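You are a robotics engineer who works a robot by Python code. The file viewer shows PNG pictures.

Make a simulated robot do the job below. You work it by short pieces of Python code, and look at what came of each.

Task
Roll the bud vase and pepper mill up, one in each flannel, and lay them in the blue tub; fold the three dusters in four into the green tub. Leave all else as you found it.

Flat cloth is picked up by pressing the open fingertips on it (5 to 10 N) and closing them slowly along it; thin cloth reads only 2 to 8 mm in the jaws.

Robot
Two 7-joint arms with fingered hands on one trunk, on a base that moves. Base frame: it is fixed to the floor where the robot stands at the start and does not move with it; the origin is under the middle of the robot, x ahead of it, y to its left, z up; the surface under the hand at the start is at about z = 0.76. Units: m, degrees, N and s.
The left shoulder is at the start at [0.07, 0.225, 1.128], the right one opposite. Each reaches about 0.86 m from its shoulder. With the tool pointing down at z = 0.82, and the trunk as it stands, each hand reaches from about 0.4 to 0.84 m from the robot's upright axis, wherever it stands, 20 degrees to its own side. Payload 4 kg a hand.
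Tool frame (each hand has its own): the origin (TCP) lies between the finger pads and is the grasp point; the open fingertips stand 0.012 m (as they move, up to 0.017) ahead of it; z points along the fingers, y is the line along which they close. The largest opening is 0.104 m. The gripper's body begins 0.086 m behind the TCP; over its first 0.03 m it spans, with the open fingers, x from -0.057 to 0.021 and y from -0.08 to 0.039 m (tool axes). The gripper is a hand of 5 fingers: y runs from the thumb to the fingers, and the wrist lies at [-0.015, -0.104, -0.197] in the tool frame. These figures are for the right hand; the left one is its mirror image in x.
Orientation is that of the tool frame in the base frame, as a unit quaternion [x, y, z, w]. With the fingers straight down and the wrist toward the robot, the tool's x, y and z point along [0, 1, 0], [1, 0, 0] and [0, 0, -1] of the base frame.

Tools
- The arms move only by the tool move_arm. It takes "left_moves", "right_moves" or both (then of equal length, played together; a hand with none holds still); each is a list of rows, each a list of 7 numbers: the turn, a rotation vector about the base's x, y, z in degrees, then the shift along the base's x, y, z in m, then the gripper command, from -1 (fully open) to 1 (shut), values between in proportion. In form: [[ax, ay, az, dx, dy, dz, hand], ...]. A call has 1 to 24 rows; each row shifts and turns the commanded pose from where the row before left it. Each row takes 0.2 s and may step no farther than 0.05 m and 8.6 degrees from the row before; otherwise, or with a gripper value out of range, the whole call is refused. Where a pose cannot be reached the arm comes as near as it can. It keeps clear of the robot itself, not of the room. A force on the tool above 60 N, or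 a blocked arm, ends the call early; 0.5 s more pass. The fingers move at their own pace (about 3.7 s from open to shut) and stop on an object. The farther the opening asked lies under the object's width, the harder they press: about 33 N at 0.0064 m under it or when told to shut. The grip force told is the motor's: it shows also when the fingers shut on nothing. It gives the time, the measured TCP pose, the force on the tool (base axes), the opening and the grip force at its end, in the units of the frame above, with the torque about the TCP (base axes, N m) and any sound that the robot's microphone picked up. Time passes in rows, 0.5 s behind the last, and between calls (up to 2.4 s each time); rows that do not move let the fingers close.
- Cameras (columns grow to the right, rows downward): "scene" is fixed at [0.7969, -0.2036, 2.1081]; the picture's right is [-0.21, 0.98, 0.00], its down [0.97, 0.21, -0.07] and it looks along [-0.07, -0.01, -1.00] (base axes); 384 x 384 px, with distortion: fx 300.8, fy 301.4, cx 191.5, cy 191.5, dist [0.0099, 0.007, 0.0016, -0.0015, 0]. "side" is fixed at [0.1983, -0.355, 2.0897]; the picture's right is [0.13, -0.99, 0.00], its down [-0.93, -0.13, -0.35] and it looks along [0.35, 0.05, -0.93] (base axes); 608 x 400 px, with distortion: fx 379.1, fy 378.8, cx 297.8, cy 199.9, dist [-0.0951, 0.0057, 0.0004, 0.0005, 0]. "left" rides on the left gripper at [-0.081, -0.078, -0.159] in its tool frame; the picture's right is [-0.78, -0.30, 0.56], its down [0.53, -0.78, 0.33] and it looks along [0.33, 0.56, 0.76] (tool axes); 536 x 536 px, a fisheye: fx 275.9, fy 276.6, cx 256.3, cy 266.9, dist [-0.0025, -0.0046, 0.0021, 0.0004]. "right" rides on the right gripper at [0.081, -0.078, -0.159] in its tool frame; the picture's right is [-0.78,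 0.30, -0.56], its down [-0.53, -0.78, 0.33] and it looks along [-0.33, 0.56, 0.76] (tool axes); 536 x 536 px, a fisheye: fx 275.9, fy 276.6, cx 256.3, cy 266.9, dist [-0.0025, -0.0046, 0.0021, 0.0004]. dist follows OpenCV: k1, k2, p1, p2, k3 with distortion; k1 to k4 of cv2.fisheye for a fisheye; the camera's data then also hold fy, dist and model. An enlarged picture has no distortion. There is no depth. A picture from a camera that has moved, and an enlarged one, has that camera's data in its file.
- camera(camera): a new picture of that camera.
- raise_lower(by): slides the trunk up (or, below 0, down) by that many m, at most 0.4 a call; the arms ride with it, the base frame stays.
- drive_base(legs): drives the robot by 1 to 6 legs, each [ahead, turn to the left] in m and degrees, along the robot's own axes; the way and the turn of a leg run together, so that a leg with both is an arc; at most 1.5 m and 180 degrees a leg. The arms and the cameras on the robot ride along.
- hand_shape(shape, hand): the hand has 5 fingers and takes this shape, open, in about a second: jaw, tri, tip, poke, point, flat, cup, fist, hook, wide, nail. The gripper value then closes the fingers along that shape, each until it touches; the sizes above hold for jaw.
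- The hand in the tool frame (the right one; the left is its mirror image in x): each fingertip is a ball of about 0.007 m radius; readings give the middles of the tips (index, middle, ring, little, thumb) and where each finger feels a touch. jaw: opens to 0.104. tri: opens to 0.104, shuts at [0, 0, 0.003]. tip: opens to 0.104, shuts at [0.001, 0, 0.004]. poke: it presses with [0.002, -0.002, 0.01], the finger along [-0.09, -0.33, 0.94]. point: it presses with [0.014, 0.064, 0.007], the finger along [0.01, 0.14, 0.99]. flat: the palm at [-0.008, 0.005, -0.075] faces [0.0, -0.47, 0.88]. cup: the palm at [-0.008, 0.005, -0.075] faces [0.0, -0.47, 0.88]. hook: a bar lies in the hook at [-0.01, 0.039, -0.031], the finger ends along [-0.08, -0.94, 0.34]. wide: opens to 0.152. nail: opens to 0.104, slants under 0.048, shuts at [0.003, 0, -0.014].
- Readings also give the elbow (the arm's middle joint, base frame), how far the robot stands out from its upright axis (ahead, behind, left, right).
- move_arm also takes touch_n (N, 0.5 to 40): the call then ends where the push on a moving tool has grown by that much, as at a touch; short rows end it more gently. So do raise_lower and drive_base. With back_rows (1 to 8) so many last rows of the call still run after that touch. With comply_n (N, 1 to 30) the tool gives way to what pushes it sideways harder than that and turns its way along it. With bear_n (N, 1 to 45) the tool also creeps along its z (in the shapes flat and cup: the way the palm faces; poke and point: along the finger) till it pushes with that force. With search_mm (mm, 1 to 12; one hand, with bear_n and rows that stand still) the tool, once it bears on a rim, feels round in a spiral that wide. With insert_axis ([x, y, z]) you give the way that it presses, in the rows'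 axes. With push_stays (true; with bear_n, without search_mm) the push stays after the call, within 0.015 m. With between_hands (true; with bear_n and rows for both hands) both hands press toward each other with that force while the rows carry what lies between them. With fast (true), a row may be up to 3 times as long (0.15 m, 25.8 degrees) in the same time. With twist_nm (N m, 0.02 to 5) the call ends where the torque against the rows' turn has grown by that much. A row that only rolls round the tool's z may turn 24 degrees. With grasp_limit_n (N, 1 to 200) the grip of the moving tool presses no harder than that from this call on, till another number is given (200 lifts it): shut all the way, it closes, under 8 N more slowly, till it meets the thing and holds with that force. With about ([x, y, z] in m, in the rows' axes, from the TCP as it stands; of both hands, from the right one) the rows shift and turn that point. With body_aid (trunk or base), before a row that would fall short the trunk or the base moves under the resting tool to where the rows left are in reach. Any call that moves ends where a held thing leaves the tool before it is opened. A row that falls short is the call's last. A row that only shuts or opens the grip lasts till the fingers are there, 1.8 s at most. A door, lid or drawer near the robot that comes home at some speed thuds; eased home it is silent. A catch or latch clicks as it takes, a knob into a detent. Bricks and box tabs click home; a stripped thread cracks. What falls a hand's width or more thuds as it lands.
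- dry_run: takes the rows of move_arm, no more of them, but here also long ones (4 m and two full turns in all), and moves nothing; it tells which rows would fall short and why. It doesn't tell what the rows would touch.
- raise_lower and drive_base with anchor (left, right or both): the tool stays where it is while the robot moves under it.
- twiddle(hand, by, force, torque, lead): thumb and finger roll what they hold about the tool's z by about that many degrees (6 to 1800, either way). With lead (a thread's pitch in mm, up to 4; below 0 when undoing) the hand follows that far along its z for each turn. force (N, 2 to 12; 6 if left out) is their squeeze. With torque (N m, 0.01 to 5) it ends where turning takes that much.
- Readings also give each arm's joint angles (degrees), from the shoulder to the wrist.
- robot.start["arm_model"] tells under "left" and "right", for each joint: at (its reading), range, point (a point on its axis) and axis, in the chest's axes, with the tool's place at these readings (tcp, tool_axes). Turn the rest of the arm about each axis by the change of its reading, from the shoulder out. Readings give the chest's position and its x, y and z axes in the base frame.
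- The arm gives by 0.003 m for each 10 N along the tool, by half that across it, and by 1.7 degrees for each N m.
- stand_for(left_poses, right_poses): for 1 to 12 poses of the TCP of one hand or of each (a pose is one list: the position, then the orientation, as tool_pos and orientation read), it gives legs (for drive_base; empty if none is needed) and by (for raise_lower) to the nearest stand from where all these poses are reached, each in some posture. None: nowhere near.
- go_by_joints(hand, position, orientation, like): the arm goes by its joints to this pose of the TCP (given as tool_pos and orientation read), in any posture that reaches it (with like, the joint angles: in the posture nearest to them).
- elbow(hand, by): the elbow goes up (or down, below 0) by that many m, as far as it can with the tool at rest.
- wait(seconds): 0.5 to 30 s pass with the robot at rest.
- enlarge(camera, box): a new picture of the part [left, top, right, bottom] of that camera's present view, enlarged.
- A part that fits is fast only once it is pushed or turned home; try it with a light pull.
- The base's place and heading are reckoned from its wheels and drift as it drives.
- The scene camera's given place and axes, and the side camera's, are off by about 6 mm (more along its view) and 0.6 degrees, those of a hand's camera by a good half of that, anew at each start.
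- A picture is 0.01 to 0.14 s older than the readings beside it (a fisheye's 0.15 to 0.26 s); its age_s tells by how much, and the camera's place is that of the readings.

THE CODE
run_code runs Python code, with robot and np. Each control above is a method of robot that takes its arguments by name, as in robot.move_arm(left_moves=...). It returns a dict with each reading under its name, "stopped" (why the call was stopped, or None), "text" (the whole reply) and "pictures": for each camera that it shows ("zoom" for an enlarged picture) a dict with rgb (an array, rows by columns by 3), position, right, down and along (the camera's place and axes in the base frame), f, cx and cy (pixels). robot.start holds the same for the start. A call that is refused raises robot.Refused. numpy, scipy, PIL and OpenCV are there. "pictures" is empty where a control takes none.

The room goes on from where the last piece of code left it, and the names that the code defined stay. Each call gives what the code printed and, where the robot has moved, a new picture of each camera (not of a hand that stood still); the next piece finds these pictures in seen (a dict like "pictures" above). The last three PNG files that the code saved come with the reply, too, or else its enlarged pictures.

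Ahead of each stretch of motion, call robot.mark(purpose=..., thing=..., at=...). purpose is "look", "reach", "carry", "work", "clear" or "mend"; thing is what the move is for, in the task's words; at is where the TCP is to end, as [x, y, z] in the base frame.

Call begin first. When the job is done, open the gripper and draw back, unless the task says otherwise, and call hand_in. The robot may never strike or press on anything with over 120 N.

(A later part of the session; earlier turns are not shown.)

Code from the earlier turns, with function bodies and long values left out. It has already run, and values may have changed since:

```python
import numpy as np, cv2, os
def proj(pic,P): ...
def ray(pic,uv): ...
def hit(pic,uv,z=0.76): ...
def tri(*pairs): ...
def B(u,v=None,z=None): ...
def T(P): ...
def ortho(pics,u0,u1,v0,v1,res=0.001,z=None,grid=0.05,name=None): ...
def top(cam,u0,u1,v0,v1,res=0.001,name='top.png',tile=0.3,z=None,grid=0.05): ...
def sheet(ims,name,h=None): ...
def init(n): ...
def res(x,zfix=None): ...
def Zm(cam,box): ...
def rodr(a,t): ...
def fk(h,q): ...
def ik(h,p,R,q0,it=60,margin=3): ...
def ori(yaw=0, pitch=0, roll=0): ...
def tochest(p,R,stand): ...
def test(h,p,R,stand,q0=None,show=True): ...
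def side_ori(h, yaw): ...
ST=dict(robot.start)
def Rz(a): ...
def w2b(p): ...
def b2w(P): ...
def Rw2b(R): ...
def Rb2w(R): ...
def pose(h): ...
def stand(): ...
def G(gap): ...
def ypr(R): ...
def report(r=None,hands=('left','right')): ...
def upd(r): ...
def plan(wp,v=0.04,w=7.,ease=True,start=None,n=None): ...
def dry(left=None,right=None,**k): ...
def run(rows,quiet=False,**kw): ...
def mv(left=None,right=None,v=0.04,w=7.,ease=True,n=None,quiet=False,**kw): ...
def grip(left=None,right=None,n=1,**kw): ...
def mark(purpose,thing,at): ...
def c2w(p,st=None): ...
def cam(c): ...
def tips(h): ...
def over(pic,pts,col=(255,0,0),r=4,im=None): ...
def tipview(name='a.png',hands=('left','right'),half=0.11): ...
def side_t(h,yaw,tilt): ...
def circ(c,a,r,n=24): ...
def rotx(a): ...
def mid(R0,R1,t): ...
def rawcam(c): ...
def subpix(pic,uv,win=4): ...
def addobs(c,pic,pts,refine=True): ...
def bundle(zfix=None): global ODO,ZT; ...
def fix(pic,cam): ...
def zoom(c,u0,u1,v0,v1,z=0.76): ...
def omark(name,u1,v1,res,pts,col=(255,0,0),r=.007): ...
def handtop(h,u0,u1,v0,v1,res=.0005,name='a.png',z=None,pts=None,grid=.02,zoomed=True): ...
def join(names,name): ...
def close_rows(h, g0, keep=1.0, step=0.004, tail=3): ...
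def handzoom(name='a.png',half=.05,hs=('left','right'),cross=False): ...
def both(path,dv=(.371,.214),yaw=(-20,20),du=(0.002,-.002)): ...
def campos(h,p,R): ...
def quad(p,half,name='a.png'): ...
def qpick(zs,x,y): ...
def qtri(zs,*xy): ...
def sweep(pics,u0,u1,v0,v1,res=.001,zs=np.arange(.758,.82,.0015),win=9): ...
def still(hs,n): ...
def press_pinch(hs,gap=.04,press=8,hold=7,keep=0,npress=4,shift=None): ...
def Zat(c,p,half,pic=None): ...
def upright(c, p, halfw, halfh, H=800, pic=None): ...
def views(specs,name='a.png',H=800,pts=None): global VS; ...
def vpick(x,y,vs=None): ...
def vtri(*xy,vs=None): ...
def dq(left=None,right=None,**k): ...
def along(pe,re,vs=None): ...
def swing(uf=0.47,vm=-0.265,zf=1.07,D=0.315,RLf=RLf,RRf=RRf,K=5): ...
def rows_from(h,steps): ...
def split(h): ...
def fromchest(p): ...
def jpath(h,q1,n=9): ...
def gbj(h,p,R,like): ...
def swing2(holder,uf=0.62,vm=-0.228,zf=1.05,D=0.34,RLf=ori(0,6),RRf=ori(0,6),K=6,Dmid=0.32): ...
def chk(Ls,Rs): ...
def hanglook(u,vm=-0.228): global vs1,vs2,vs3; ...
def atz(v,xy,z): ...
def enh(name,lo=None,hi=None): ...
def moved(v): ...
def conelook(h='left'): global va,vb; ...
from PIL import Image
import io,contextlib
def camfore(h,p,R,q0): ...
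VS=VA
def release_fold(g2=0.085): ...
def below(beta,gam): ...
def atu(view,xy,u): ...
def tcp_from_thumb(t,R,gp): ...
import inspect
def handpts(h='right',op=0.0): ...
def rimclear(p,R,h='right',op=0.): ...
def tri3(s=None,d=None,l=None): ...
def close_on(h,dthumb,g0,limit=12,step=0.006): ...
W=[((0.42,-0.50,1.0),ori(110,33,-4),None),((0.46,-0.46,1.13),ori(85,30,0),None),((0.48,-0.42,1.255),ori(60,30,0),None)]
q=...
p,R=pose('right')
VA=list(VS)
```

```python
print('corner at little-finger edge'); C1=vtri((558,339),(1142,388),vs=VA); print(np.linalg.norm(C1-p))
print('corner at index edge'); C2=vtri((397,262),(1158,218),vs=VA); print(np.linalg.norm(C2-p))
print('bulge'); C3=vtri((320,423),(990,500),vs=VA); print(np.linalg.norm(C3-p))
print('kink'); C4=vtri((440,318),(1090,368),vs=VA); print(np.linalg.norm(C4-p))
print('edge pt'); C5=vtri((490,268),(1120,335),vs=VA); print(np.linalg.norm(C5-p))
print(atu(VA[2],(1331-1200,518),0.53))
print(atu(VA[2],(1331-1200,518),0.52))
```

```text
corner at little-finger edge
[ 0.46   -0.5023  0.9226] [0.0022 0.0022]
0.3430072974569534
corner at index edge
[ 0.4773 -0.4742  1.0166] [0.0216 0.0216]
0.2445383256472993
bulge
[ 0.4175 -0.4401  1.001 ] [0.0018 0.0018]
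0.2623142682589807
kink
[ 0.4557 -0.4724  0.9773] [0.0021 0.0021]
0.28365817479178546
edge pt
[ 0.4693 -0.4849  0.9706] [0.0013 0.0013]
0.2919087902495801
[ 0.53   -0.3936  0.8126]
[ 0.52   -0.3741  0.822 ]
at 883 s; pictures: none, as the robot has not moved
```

```python
c=np.array([0.475,-0.48,0.93])
views([('right',c,0.06,0.06),('side',c,0.06,0.06),('left',c,0.08,0.08)],'a.png',560,pts=[C1,C4,C5,C2])
VA=list(VS)
im=np.array(Image.open('a.png')).astype(float); Image.fromarray((255*(im/255)**0.55).astype(np.uint8)).save('a.png')
views([('scene',(0.49,-0.44,0.9),0.11,0.11),('left',(0.5,-0.42,0.87),0.09,0.11)],'b.png',600,pts=[C1,C4,C5,C2])
VB=list(VS)
print(campos('right',*pose('right')),campos('left',*pose('left')))
```

```text
[559, 560, 560]
[600, 490]
[ 0.3356 -0.5066  1.353 ] [ 0.3339 -0.0048  1.0032]
at 883 s; pictures: a.png, b.png
```

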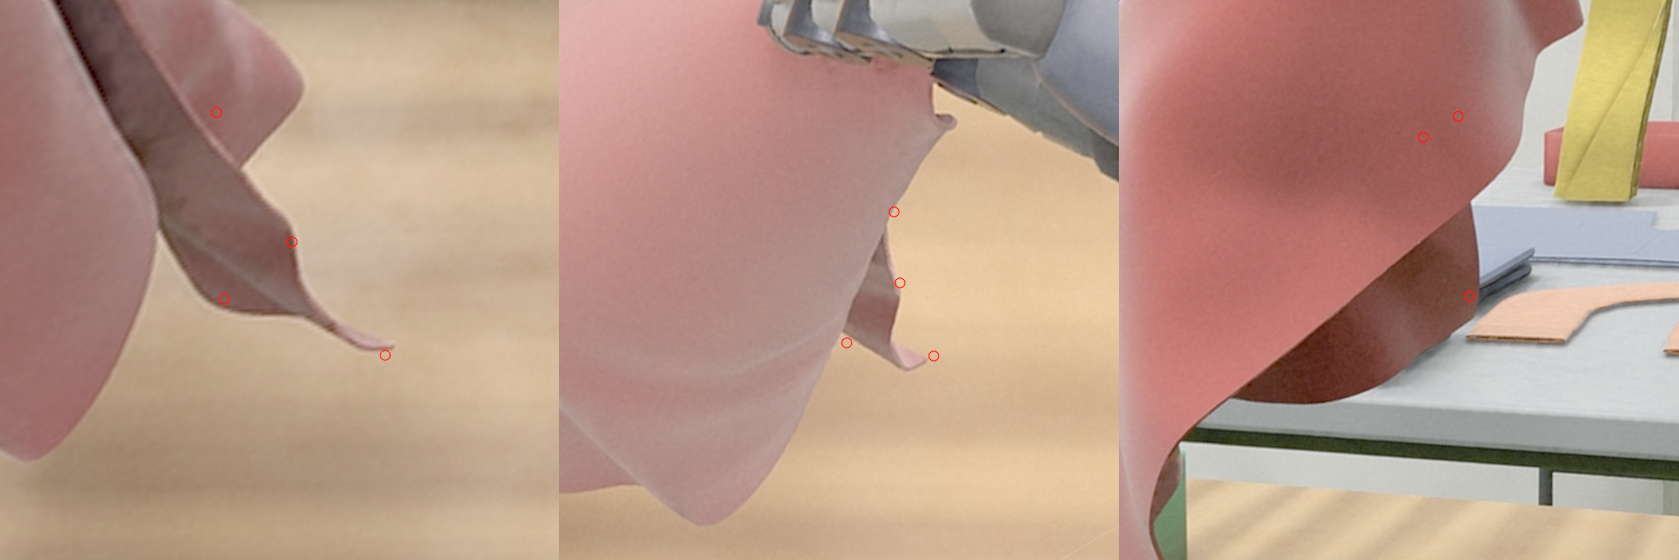

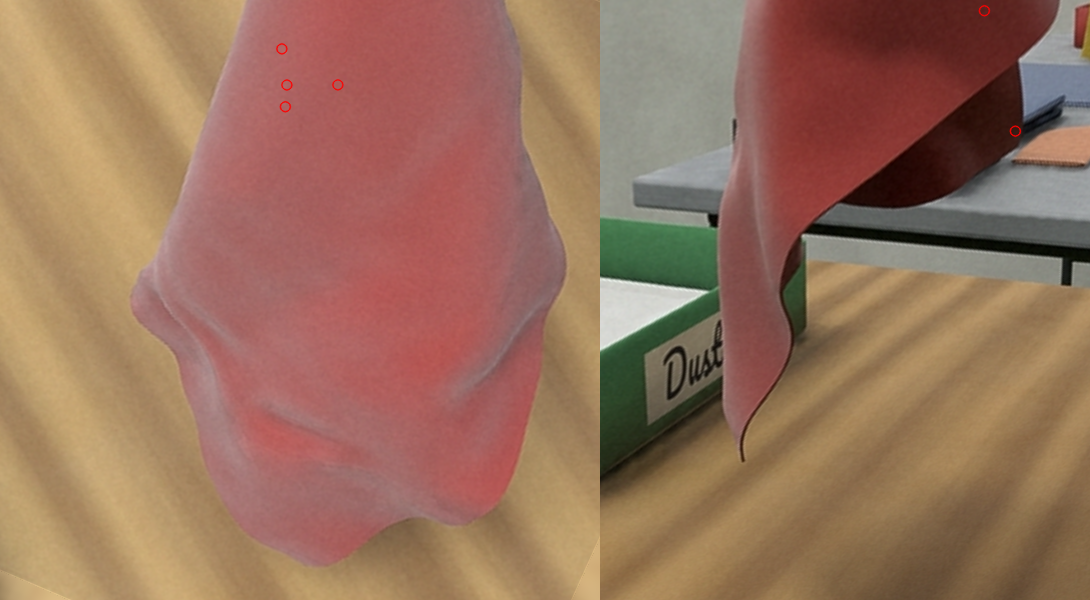

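```python
p,R=pose('right'); q0=np.array(ST['right_joint angles'])
tp=np.array([0.57,-0.27,1.26])
import itertools
def okq(left=None,right=None):
    with contextlib.redirect_stdout(io.StringIO()) as s: r=dry(left,right)
    t=s.getvalue().split('\n')[0]; return 'every row is in reach' in t, t[:200]
for end in ((5,30,0),(5,45,0),(5,40,20),(5,30,30),(15,45,10)):
    for m in (None,(45,50,-7),(45,40,-20),(45,45,15)):
        W=([(((p+tp)/2),ori(*m),None)] if m else [])+[(tp,ori(*end),None)]
        o,t=okq(right=W); print(end,m,o,'' if o else t[:150])
```

```text
(5, 30, 0) None False 10 rows: right hand would fall short: row 3, 4, 5, 6, 7, 8, 9, 10 (row 3: joint 3, 7 at its end (1 is at the shoulder); short by 0.014 m and 5.0 degre
(5, 30, 0) (45, 50, -7) False 12 rows: right hand would fall short: row 3 (row 3: joint 3, 7 at its end (1 is at the shoulder); short by 0.011 m and 4.0 degrees; another posture of
(5, 30, 0) (45, 40, -20) False 12 rows: right hand would fall short: row 3, 4, 5, 6, 7, 8, 9, 10, 11 (row 3: joint 3, 7 at its end (1 is at the shoulder); short by 0.013 m and 5.0 d
(5, 30, 0) (45, 45, 15) True 
(5, 45, 0) None False 10 rows: right hand would fall short: row 3, 4, 5, 6, 7, 8, 9, 10 (row 3: joint 3, 7 at its end (1 is at the shoulder); short by 0.017 m and 6.0 degre
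(5, 45, 0) (45, 50, -7) False 11 rows: right hand would fall short: row 3 (row 3: joint 3, 7 at its end (1 is at the shoulder); short by 0.011 m and 4.0 degrees; another posture of
(5, 45, 0) (45, 40, -20) False 11 rows: right hand would fall short: row 3, 4, 5, 6, 7, 8, 9, 10, 11 (row 3: joint 3, 7 at its end (1 is at the shoulder); short by 0.014 m and 6.0 d
(5, 45, 0) (45, 45, 15) True 
(5, 40, 20) None False 9 rows: right hand would fall short: row 3, 4, 5, 6, 7, 8 (row 3: joint 3, 7 at its end (1 is at the shoulder); short by 0.008 m and 3.0 degrees; anot
(5, 40, 20) (45, 50, -7) False 10 rows: right hand would fall short: row 3 (row 3: joint 3, 7 at its end (1 is at the shoulder); short by 0.011 m and 4.0 degrees; another posture of
(5, 40, 20) (45, 40, -20) False 11 rows: right hand would fall short: row 3, 4, 5, 6 (row 3: joint 3, 7 at its end (1 is at the shoulder); short by 0.016 m and 6.0 degrees; another p
(5, 40, 20) (45, 45, 15) True 
(5, 30, 30) None False 9 rows: right hand would fall short: row 4 (row 4: joint 3, 7 at its end (1 is at the shoulder); short by 0.011 m and 4.0 degrees; another posture of 
(5, 30, 30) (45, 50, -7) True 
(5, 30, 30) (45, 40, -20) False 13 rows: right hand would fall short: row 3, 4, 5, 6 (row 3: joint 3, 7 at its end (1 is at the shoulder); short by 0.015 m and 6.0 degrees; another p
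(5, 30, 30) (45, 45, 15) True 
(15, 45, 10) None False 8 rows: right hand would fall short: row 3, 4, 5, 6, 7 (row 3: joint 3, 7 at its end (1 is at the shoulder); short by 0.016 m and 4.0 degrees; another
(15, 45, 10) (45, 50, -7) False 9 rows: right hand would fall short: row 3, 4, 5 (row 3: joint 3, 7 at its end (1 is at the shoulder); short by 0.01 m and 4.0 degrees; another postur
(15, 45, 10) (45, 40, -20) False 10 rows: right hand would fall short: row 3, 4, 5, 6 (row 3: joint 3, 7 at its end (1 is at the shoulder); short by 0.015 m and 6.0 degrees; another p
(15, 45, 10) (45, 45, 15) True
at 883 s; pictures: scene, side
```

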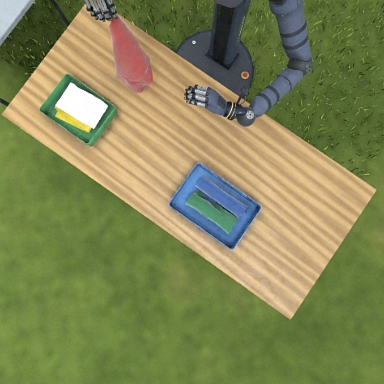

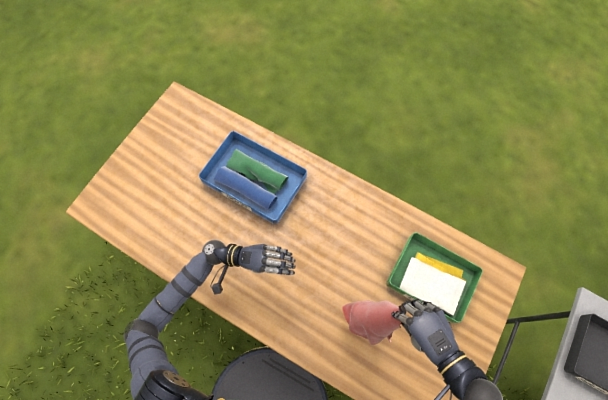

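```python
p,R=pose('right'); pl,Rl=pose('left'); ql=np.array(ST['left_joint angles'])
tp=np.array([0.59,-0.28,1.27])
for end in ((-5,35,10),(-15,35,15),(-25,35,20),(-15,30,5)):
    W=[(((p+tp)/2),ori(42,45,16),None),(tp,ori(*end),None)]
    o,t=okq(right=W); print(end,o,'' if o else t[:150], camfore('right',tp,ori(*end),[40,50,-40,100,100,-40,-40]))
for az in (-35,-50,-65):
    Rs_=side_t('left',az,10); a=np.radians(az); d=np.array([np.cos(a),np.sin(a),0])
    pg=np.array([0.51,-0.29,0.945]); W=[(pg-0.10*d,Rs_,G(0.04)),(pg+0.02*d,Rs_,None)]
    o,t=okq(left=W); print(az,o,'' if o else t[:150],camfore('left',pg-0.1*d,Rs_,ql),camfore('left',pg,Rs_,ql))
```

```text
(-5, 35, 10) True  (0.106, array([  91.,   16.,  -65.,  110.,   25., -100.,   78.]), 0.0)
(-15, 35, 15) True  (0.106, array([  82.,    8.,  -57.,  108.,   10., -109.,   73.]), 0.0)
(-25, 35, 20) True  (0.106, array([  68.,   -6.,  -43.,  106.,  -18., -112.,   57.]), 0.001)
(-15, 30, 5) True  (0.106, array([ 108.,   12.,  -82.,   99.,   41., -106.,   92.]), 0.0)
-35 False 21 rows: left hand would fall short: row 16 (row 16: the arm would meet the robot's body; short by 0.01 m and 7.0 degrees; another posture of the arm  (0.106, array([-23.,  13., -36., 127., 112.,  42., -33.]), 0.0) (0.106, array([ -5.,   5., -42., 113., 117.,  49., -36.]), 0.0)
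-50 True  (0.106, array([ -8.,  38., -42., 128., 128.,  40., -23.]), 0.0) (0.106, array([  5.,  22., -48., 116., 134.,  43., -33.]), 0.0)
-65 True  (0.106, array([ 12.,  56., -57., 122., 127.,  29.,   0.]), 0.0) (0.106, array([ 28.,  40., -70., 115., 138.,  38., -11.]), 0.0)
at 883 s; pictures: scene, side
```

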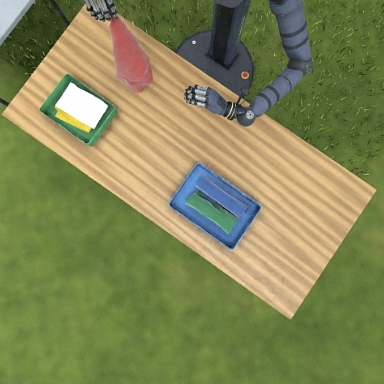

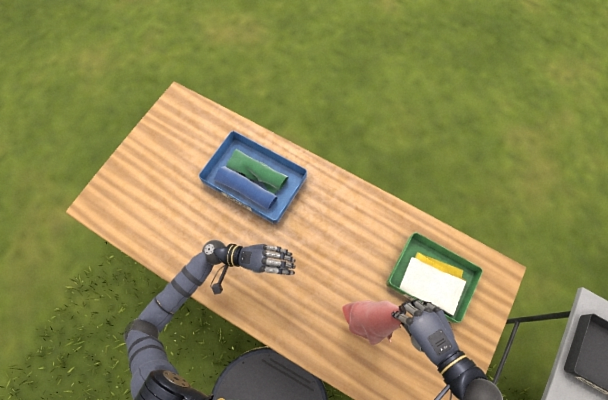

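```python
Rs_=side_t('left',-52,10); pg=np.array([0.435,-0.205,0.95])
Rw=[(((p+tp)/2),ori(42,45,16),None),(tp,ori(-15,35,15),None)]
Lw=[((0.452,-0.17,0.995),mid(Rl,Rs_,0.5),G(0.04)),(pg,Rs_,G(0.04))]
if dq(left=Lw,right=Rw):
    mark('reach','red duster',pg)
    mv(left=Lw,right=Rw,v=0.025,w=6.5)
```

```text
18 rows: every row is in reach
left p [ 0.4348 -0.2043  0.9495] ypr [ 38.1  -0.1 -80.2] F [-6.   1.4 -0.5] gap 0.0387 gf 0.1 q [-22.  25. -24. 130. 145.  24. -49.] elb [-0.03  0.05  0.94]
right p [ 0.5902 -0.2798  1.2699] ypr [-14.8  34.7  15.2] F [ 1.3  0.7 -0.5] gap 0.0000 gf 12.6 q [ 149.    6. -127.  108.   63.  -63.  128.] elb [ 0.27 -0.54  1.5 ]
  > left joints allow a turn about the tool's z of: [220.0, -20.0]
  > right joints allow a turn about the tool's z of: [90.0, -220.0]
at 887 s; pictures: scene, right, left, side
```

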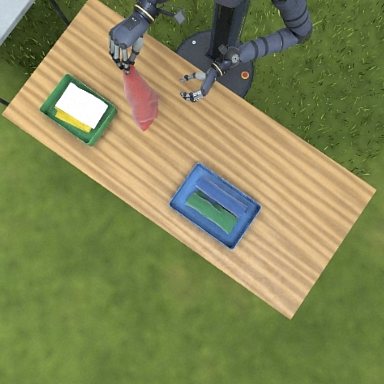

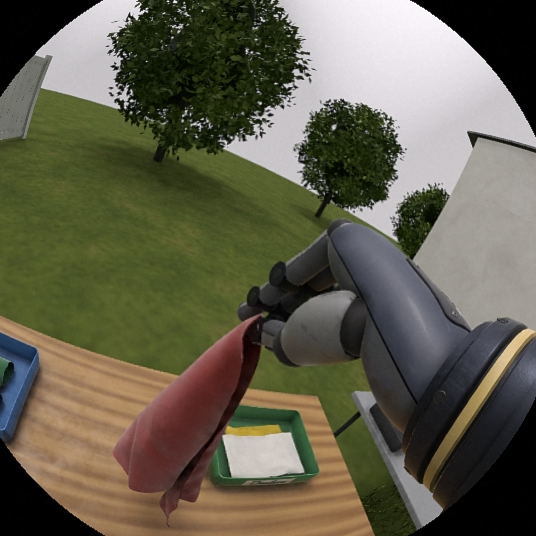

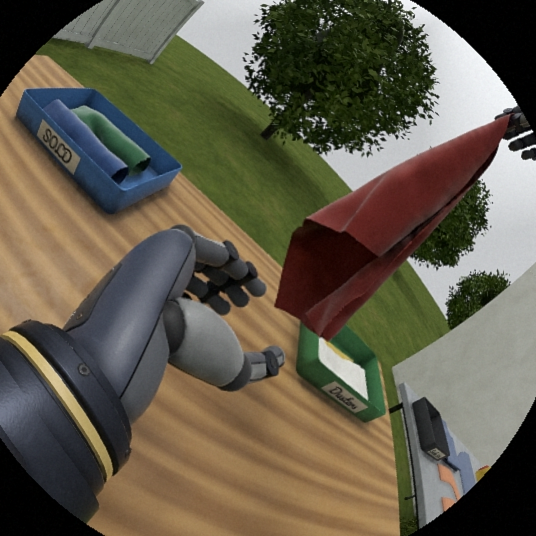

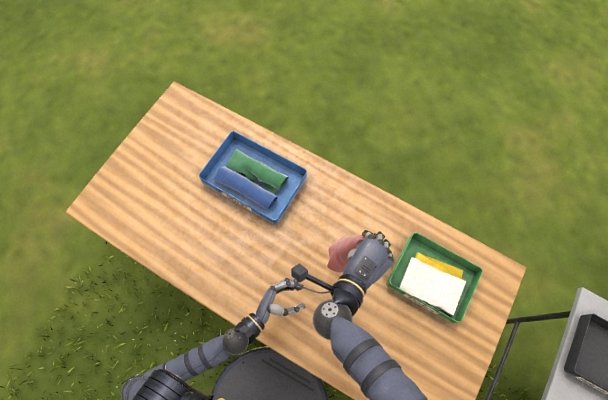

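```python
p,R=pose('right')
c=p+[-0.04,0,-0.32]
views([('left',c,0.11,0.13),('right',c,0.11,0.11),('side',c,0.11,0.11)],'a.png',600)
VA=list(VS)
im=np.array(Image.open('a.png')).astype(float); Image.fromarray((255*(im/255)**0.7).astype(np.uint8)).save('a.png')
views([('scene',c,0.13,0.13)],'b.png',600)
VB=list(VS)
```

```text
[507, 600, 600]
[600]
at 893 s; pictures: a.png, b.png
```

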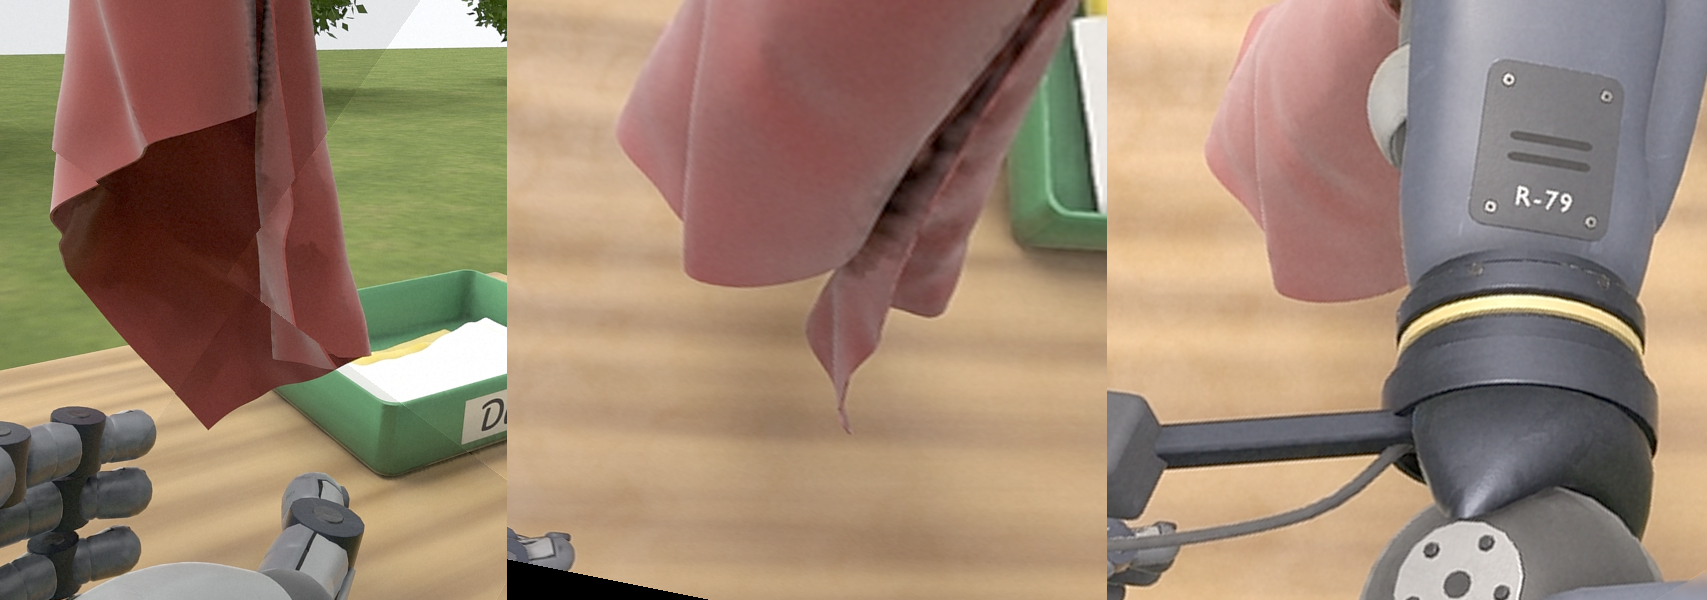

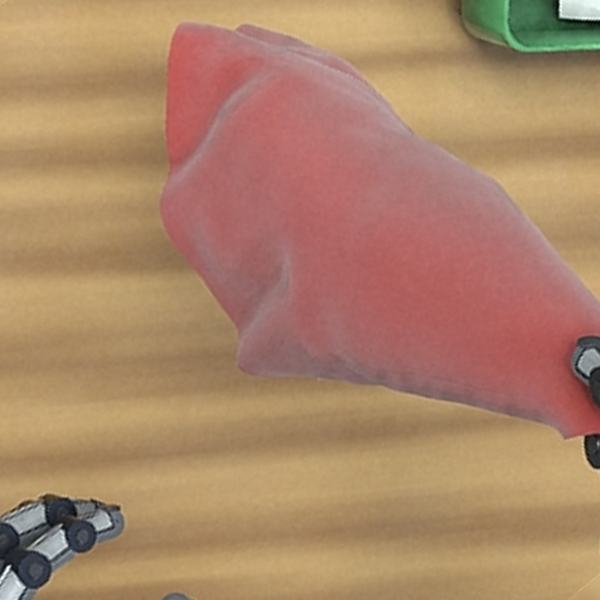

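```python
Q=vtri((332,368),(850,433),vs=VA)
c=Q+[0.02,0,0.02]
views([('left',c,0.05,0.055),('right',c,0.05,0.055)],'a.png',800,pts=[Q])
VA=list(VS)
im=np.array(Image.open('a.png')).astype(float); Image.fromarray((255*(im/255)**0.7).astype(np.uint8)).save('a.png')
print(campos('right',*pose('right')),campos('left',*pose('left')))
```

```text
[ 0.5058 -0.2964  0.9324] [0.0037 0.0037]
[727, 727]
[ 0.4415 -0.2025  1.3691] [ 0.2854 -0.14    1.0566]
at 894 s; pictures: a.png
```

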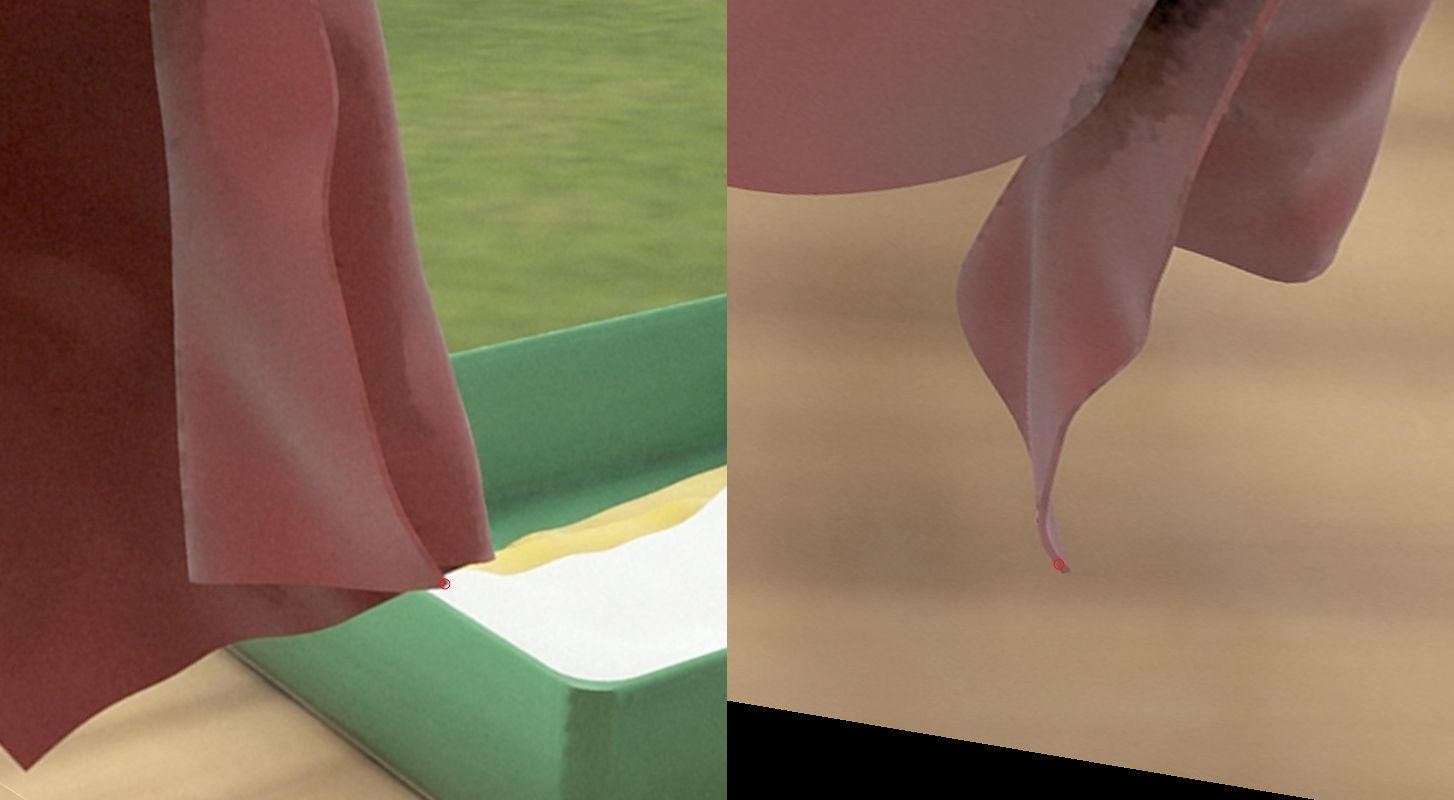

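```python
Q=vtri((447,588),(1068,572),vs=VA)
sh=[(1068,572),(1048,548),(1037,520),(1033,480),(1028,445),(1000,390),(970,345),(958,295),(975,235)]
lg=[(1068,572),(1055,540),(1048,505),(1060,450),(1075,410),(1110,378),(1145,345),(1155,290),(1172,245),(1195,170),(1225,110)]
# take out the offset between the cameras found at the tip
off=np.array([1068,572])-(proj(VA[1],B(Q)).ravel()+[727,0]); offl=np.array([447,588])-proj(VA[0],B(Q)).ravel(); print(off,offl)
print('short'); ES=along([tuple(np.array(x)-offl) for x in ((400,590),(340,587),(280,584),(220,582),(190,582))],np.array(sh)-off,vs=VA)
print('long'); EL=along([tuple(np.array(x)-offl) for x in ((420,548),(395,500),(372,430),(352,350),(332,250),(333,130))],np.array(lg)-off,vs=VA)
```

```text
[ 0.5052 -0.2973  0.9319] [0.0007 0.0007]
[4.3707 2.786 ] [-5.4973  0.5811]
short
(np.float64(405.49728105207816), np.float64(589.4189487103879)) [ 0.5113 -0.2938  0.9301] [0.0001 0.0001]
(np.float64(345.49728105207816), np.float64(586.4189487103879)) [ 0.5245 -0.2926  0.9256] [0. 0.]
(np.float64(285.49728105207816), np.float64(583.4189487103879)) [ 0.5335 -0.2883  0.9237] [0.0001 0.0001]
(np.float64(225.49728105207816), np.float64(581.4189487103879)) [ 0.5433 -0.2839  0.9213] [0. 0.]
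(np.float64(195.49728105207816), np.float64(581.4189487103879)) [ 0.5563 -0.286   0.9156] [0. 0.]
long
(np.float64(425.49728105207816), np.float64(547.4189487103879)) [ 0.5077 -0.2946  0.9374] [0.0001 0.0001]
(np.float64(400.49728105207816), np.float64(499.4189487103879)) [ 0.5101 -0.2922  0.9441] [0.0001 0.0001]
(np.float64(377.49728105207816), np.float64(429.4189487103879)) [ 0.5372 -0.3063  0.9422] [0. 0.]
(np.float64(357.49728105207816), np.float64(349.4189487103879)) [ 0.5275 -0.2966  0.9592] [0. 0.]
(np.float64(337.49728105207816), np.float64(249.4189487103879)) [ 0.5409 -0.3019  0.9692] [0. 0.]
(np.float64(338.49728105207816), np.float64(129.4189487103879)) [ 0.5084 -0.2816  0.9958] [0. 0.]
at 894 s; pictures: none, as the robot has not moved
```

```python
ql=np.array(ST['left_joint angles'])
for az in (-38,-30,-22,-12):
  for tl in (15,28):
    Rs_=side_t('left',az,tl)
    ts=[(0.468,-0.305,0.948),(0.50,-0.315,0.945),(0.532,-0.304,0.941)]
    W=[(tcp_from_thumb(t,Rs_,0.036),Rs_,G(0.036)) for t in ts]
    o,t=okq(left=W); print(az,tl,o,'' if o else t[:170],camfore('left',W[0][0],Rs_,ql),camfore('left',W[-1][0],Rs_,ql))
```

```text
-38 15 True  (0.106, array([ -5.,  11., -45., 121., 126.,  55., -43.]), 0.0) (0.106, array([  4.,  10., -42., 111., 132.,  52., -43.]), 0.0)
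-38 28 True  (0.106, array([ -3.,   6., -43., 125., 137.,  67., -65.]), 0.0) (0.106, array([  6.,   4., -39., 115., 143.,  64., -65.]), 0.0)
-30 15 True  (0.106, array([ -7.,   6., -46., 118., 116.,  60., -40.]), 0.0) (0.106, array([  2.,   4., -43., 109., 122.,  58., -40.]), 0.0)
-30 28 True  (0.106, array([ -4.,   1., -45., 122., 127.,  71., -61.]), 0.0) (0.106, array([  5.,  -1., -40., 113., 133.,  69., -60.]), 0.0)
-22 15 True  (0.106, array([ -7.,   1., -49., 115., 108.,  68., -37.]), 0.0) (0.106, array([  3.,  -0., -45., 106., 115.,  66., -36.]), 0.0)
-22 28 True  (0.106, array([ -4.,  -4., -47., 119., 118.,  77., -56.]), 0.0) (0.106, array([  5.,  -4., -43., 109., 124.,  75., -55.]), 0.0)
-12 15 True  (0.106, array([ -5.,  -4., -51., 110., 100.,  78., -32.]), 0.0) (0.106, array([  4.,  -5., -47., 101., 107.,  76., -31.]), 0.0)
-12 28 True  (0.106, array([ -4.,  -9., -49., 113., 109.,  85., -50.]), 0.0) (0.106, array([  6.,  -9., -44., 104., 116.,  83., -48.]), 0.0)
at 894 s; pictures: scene, side
```

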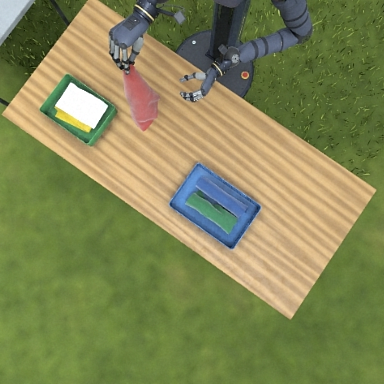

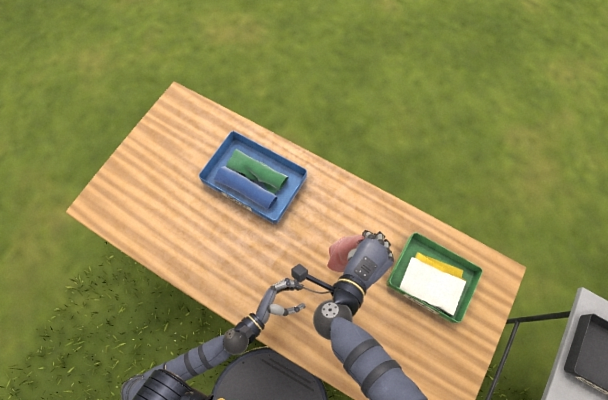

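```python
Rq=side_t('left',-15,17); pl,Rl=pose('left')
ts=[(0.455,-0.292,0.95),(0.492,-0.316,0.946)]
W=[(tcp_from_thumb(ts[0],mid(Rl,Rq,0.75),0.036),mid(Rl,Rq,0.75),G(0.036)),(tcp_from_thumb(ts[1],Rq,0.036),Rq,G(0.036))]
if dq(left=W):
    mark('reach','red duster',W[-1][0])
    mv(left=W,v=0.02,w=6)
    print(tips('left'))
    c=Q+[0.015,0,0.012]
    views([('left',c,0.05,0.05),('right',c,0.05,0.05)],'a.png',750,pts=[Q,tips('left')[4],tips('left')[0]])
    VA=list(VS)
    im=np.array(Image.open('a.png')).astype(float); Image.fromarray((255*(im/255)**0.7).astype(np.uint8)).save('a.png')
```

```text
7 rows: every row is in reach
left p [ 0.4956 -0.2915  0.9477] ypr [ 74.9   0.1 -73. ] F [-5.1  0.1 -3.3] gap 0.0372 gf 0.1 q [ -4.  -7. -47. 108. 104.  73. -37.] elb [ 0.06 -0.14  0.9 ]
  > left joints allow a turn about the tool's z of: [210.0, 0.0]
[[ 0.5077 -0.2688  0.9527]
 [ 0.5028 -0.2674  0.9364]
 [ 0.4942 -0.2653  0.9217]
 [ 0.48   -0.2583  0.9111]
 [ 0.4917 -0.3173  0.9471]]
[750, 750]
at 896 s; pictures: scene, left, side, a.png
```

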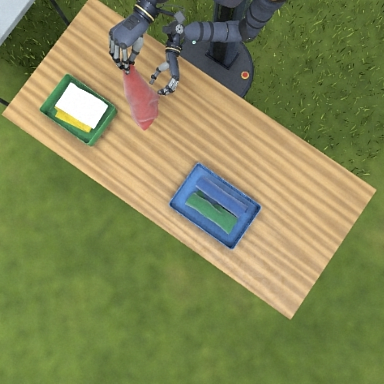

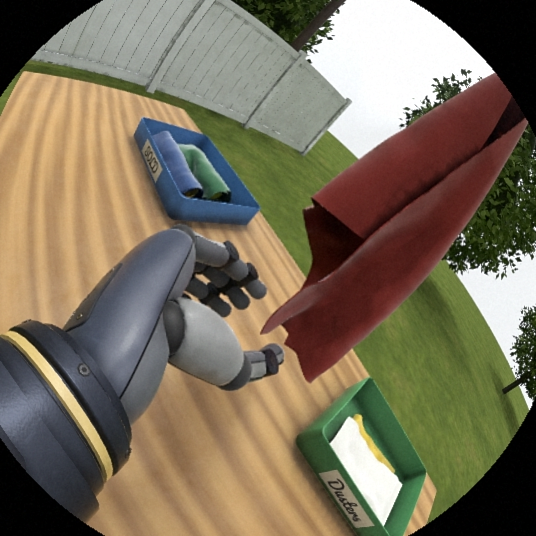

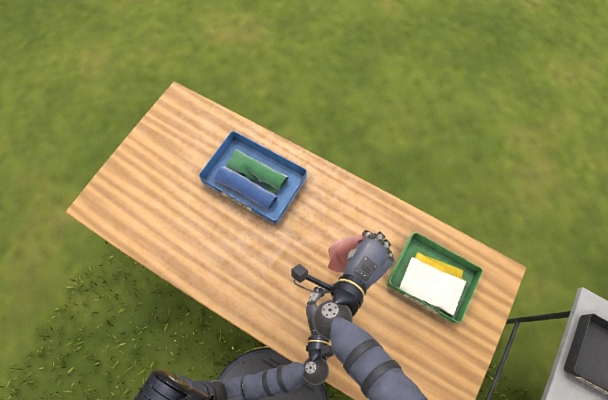

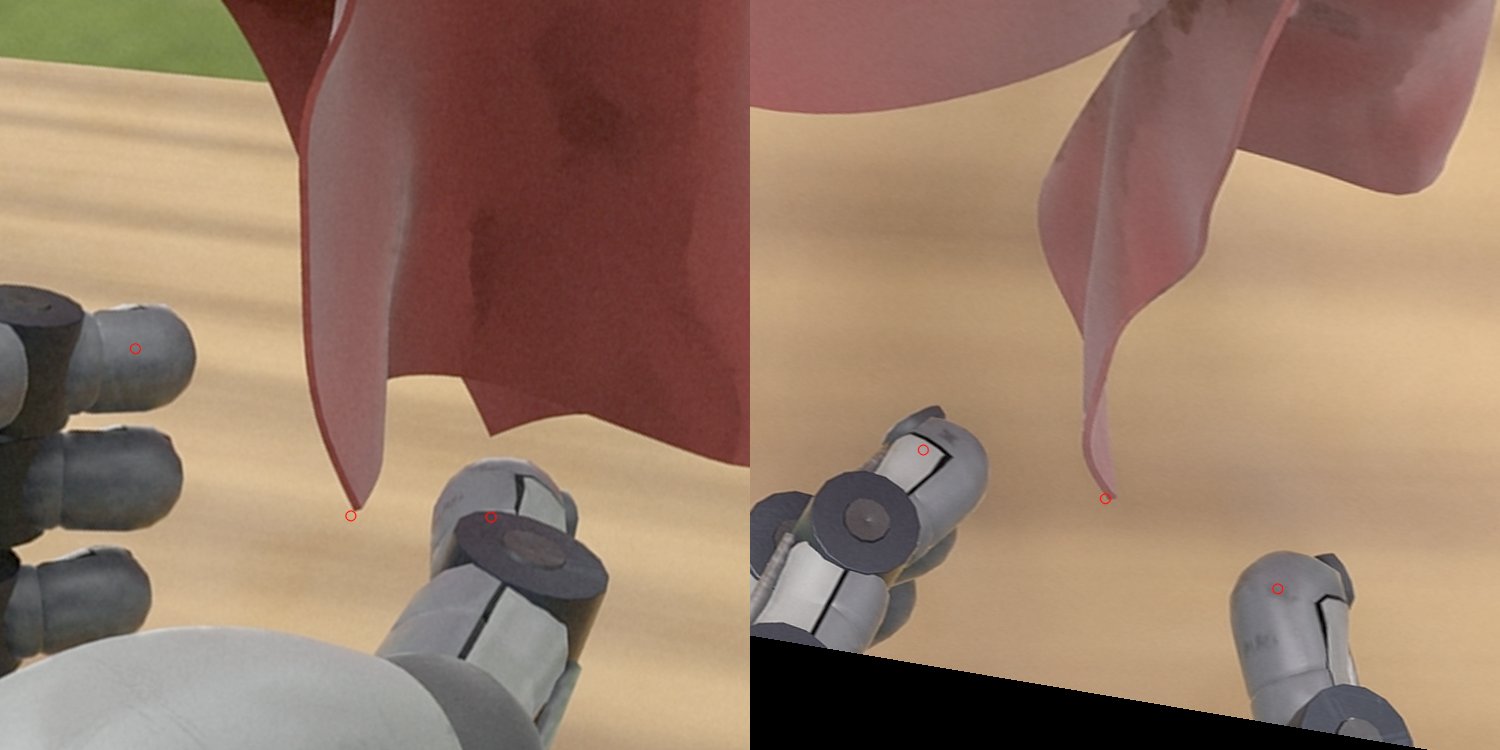

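```python
pg=tcp_from_thumb((0.5245,-0.3085,0.9425),Rq,0.036)
mark('reach','red duster',pg)
mv(left=[(pg,Rq,G(0.034))],v=0.012,quiet=True)
close_on('left',0.008*Rq[:,1],0.034)
c=Q+[0.015,0,0.012]
views([('left',c,0.05,0.05),('right',c,0.05,0.05)],'a.png',650,pts=[tips('left')[4],tips('left')[0]])
VA=list(VS)
im=np.array(Image.open('a.png')).astype(float); Image.fromarray((255*(im/255)**0.7).astype(np.uint8)).save('a.png')
```

```text
left p [ 0.5267 -0.2911  0.9429] ypr [ 74.9   0.1 -72.9] F [-4.9  0.6 -1.6] gap 0.0000 gf 11.0 q [ 10.  -0. -54. 103. 115.  83. -32.] elb [ 0.14 -0.1   0.9 ]
  > left joints allow a turn about the tool's z of: [220.0, -20.0]
[650, 650]
at 901 s; pictures: scene, left, side, a.png
```

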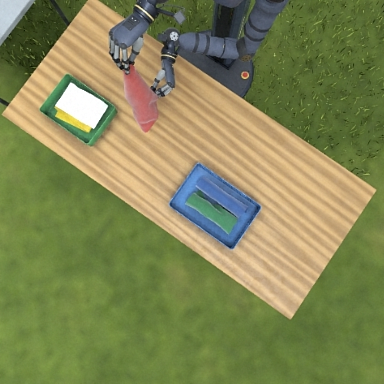

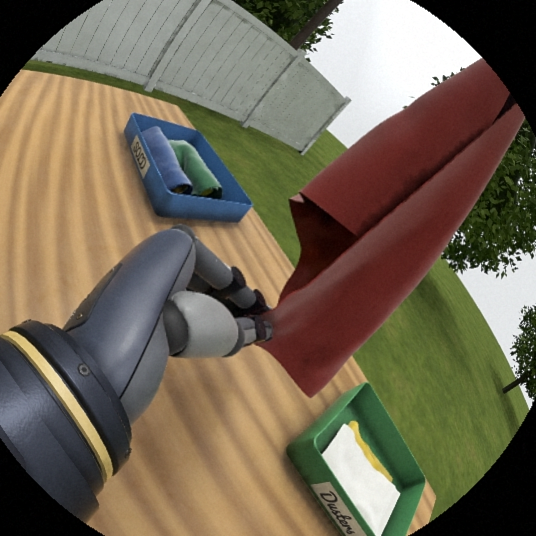

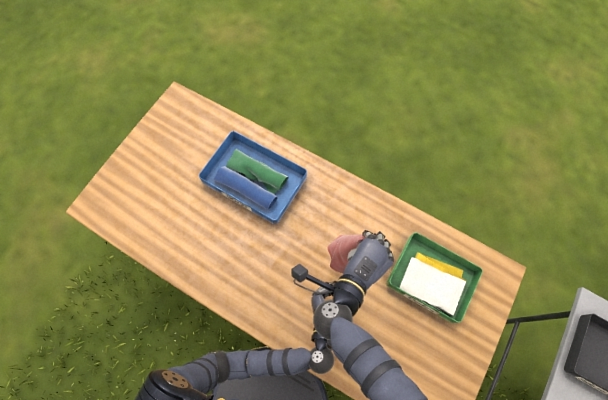

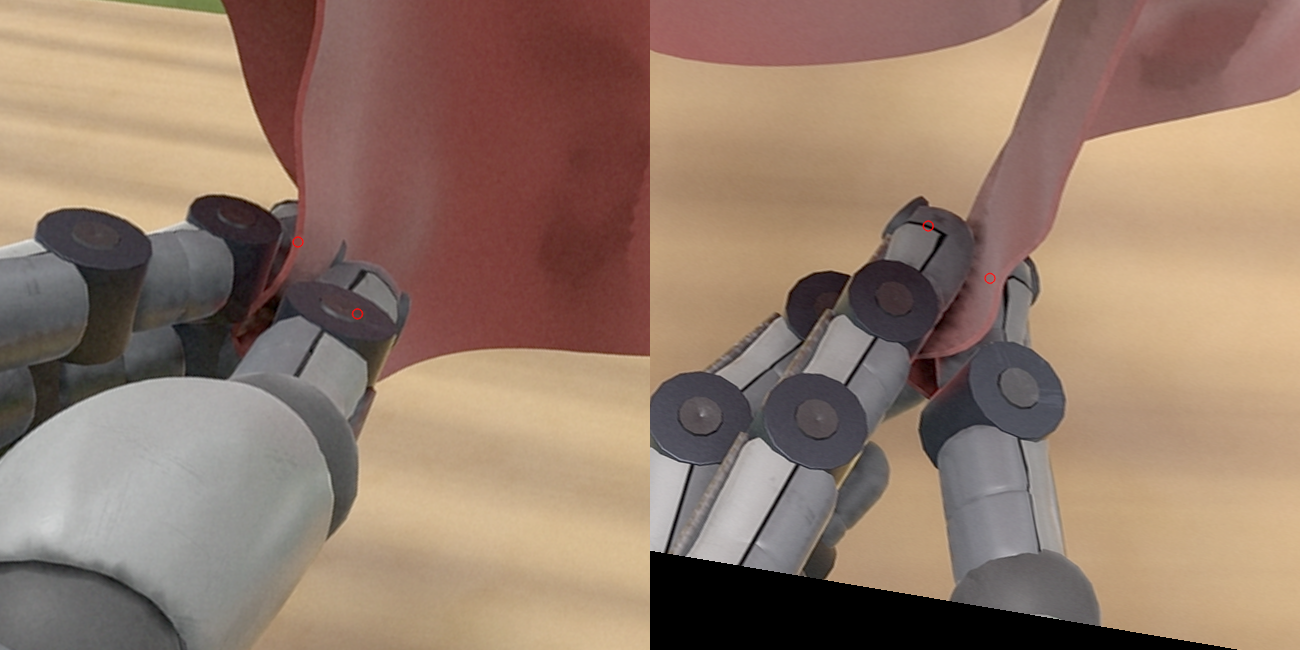

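```python
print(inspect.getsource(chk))
Ls=[((0.515,-0.225,0.99),ori(52,8,-56)),((0.50,-0.17,1.08),ori(22,15,-36)),((0.49,-0.16,1.18),ori(-15,25,-15)),((0.485,-0.18,1.25),ori(-45,30,5)),((0.48,-0.20,1.27),ori(-70,30,15))]
Rs=[((0.60,-0.35,1.27),ori(-12,33,22)),((0.60,-0.42,1.25),ori(-10,28,32)),((0.595,-0.46,1.20),ori(-8,20,45)),((0.58,-0.46,1.13),ori(-5,12,58)),((0.56,-0.43,1.06),ori(0,5,70))]
chk(Ls,Rs)
dq(Ls,Rs)
```

```text
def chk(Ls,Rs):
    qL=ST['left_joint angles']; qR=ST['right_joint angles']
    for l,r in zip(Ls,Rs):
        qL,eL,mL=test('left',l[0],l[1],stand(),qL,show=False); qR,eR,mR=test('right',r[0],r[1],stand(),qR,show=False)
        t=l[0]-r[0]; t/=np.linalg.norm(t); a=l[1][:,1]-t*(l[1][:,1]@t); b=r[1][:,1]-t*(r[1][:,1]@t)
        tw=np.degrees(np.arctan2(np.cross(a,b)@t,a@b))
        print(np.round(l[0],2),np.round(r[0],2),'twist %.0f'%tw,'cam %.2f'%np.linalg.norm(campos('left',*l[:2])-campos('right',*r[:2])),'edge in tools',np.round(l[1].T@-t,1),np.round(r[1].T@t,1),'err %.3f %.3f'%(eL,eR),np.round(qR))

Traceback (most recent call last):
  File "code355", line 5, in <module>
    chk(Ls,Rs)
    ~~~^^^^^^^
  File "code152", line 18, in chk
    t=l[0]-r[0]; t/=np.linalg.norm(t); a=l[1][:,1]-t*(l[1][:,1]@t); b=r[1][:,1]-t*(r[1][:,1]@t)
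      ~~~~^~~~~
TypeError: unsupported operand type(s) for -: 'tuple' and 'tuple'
at 901 s; pictures: none, as the robot has not moved
```

```python
Ls=[(np.array(a),b) for a,b in Ls]; Rs=[(np.array(a),b) for a,b in Rs]
chk(Ls,Rs)
ql=np.array(ST['left_joint angles']); qr=np.array(ST['right_joint angles'])
for l,r in zip(Ls,Rs):
    a=camfore('left',l[0],l[1],ql); ql=a[1]; b=camfore('right',r[0],r[1],qr); qr=b[1]
    wr=r[0]+r[1]@np.array([-0.015,-0.104,-0.197]); wl=l[0]+l[1]@np.array([0.015,-0.104,-0.197])
    print(a,b,'D %.3f'%np.linalg.norm(l[0]-r[0]),'camL',campos('left',*l).round(2),'camR',campos('right',*r).round(2),'wl',wl.round(2),'wr',wr.round(2))
dq(Ls,Rs)
```

```text
[ 0.52 -0.22  0.99] [ 0.6  -0.35  1.27] twist 45 cam 0.26 edge in tools [-1.  -0.  -0.1] [ 0.1 -0.8  0.6] err 0.000 0.000 [110.  36. -87. 117.  40. -80. 100.]
[ 0.5  -0.17  1.08] [ 0.6  -0.42  1.25] twist 2 cam 0.27 edge in tools [-1.   0.1  0.1] [ 0.5 -0.6  0.6] err 0.172 0.000 [ 94.  54. -73. 121.  44. -64.  90.]
[ 0.49 -0.16  1.18] [ 0.6  -0.46  1.2 ] twist 7 cam 0.36 edge in tools [-0.7  0.5  0.4] [ 0.7 -0.5  0.6] err 0.394 0.000 [ 78.  66. -65. 119.  55. -42.  84.]
[ 0.48 -0.18  1.25] [ 0.58 -0.46  1.13] twist 42 cam 0.43 edge in tools [-0.5  0.5  0.7] [ 0.8 -0.3  0.5] err 0.608 0.000 [ 63.  70. -64. 116.  67. -22.  76.]
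[ 0.48 -0.2   1.27] [ 0.56 -0.43  1.06] twist 73 cam 0.49 edge in tools [-0.3  0.3  0.9] [ 0.9 -0.2  0.4] err 0.801 0.000 [ 39.  63. -50. 111.  99. -15.  41.]
(0.106, array([  3.,   7., -35., 129., 145.,  72., -82.]), 0.0) (0.106, array([110.,  36., -87., 117.,  40., -80., 100.]), 0.0) D 0.318 camL [ 0.39 -0.25  1.13] camR [ 0.44 -0.3   1.38] wl [ 0.31 -0.21  1.07] wr [ 0.4  -0.4   1.36]
(0.106, array([  17.,  -20.,    4.,  141.,  161.,   98., -167.]), 0.172) (0.106, array([ 94.,  54., -73., 121.,  44., -64.,  90.]), 0.0) D 0.318 camL [ 0.38 -0.19  1.23] camR [ 0.45 -0.41  1.37] wl [ 0.32 -0.1   1.2 ] wr [ 0.42 -0.51  1.34]
(0.097, array([  40.,  -18.,   16.,  141.,  161.,  112., -169.]), 0.394) (0.106, array([ 78.,  66., -65., 119.,  55., -42.,  84.]), 0.0) D 0.318 camL [ 0.34 -0.16  1.31] camR [ 0.46 -0.5   1.33] wl [ 0.34 -0.05  1.3 ] wr [ 0.43 -0.59  1.29]
(0.088, array([  47.,  -13.,   19.,  141.,  161.,  112., -169.]), 0.608) (0.106, array([ 63.,  70., -64., 116.,  67., -22.,  76.]), 0.0) D 0.319 camL [ 0.32 -0.15  1.34] camR [ 0.46 -0.54  1.26] wl [ 0.35 -0.05  1.37] wr [ 0.44 -0.62  1.2 ]
(0.08, array([  42.,  -12.,   23.,  141.,  161.,  112., -169.]), 0.801) (0.106, array([ 39.,  63., -51., 111., 100., -15.,  41.]), 0.0) D 0.322 camL [ 0.32 -0.12  1.35] camR [ 0.47 -0.55  1.18] wl [ 0.38 -0.04  1.39] wr [ 0.45 -0.62  1.1 ]
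23 rows: left hand would fall short: row 7, 8, 9, 10, 11, 12, 13, 14, 15, 16, 17, 18, 19, 20, 21, 22 (row 7: joint 5 at its end (1 is at the shoulder); short by 0.006 m and 2.0 degrees; another posture of the arm reaches the last pose; with body_aid the robot
at 901 s; pictures: scene, side
```

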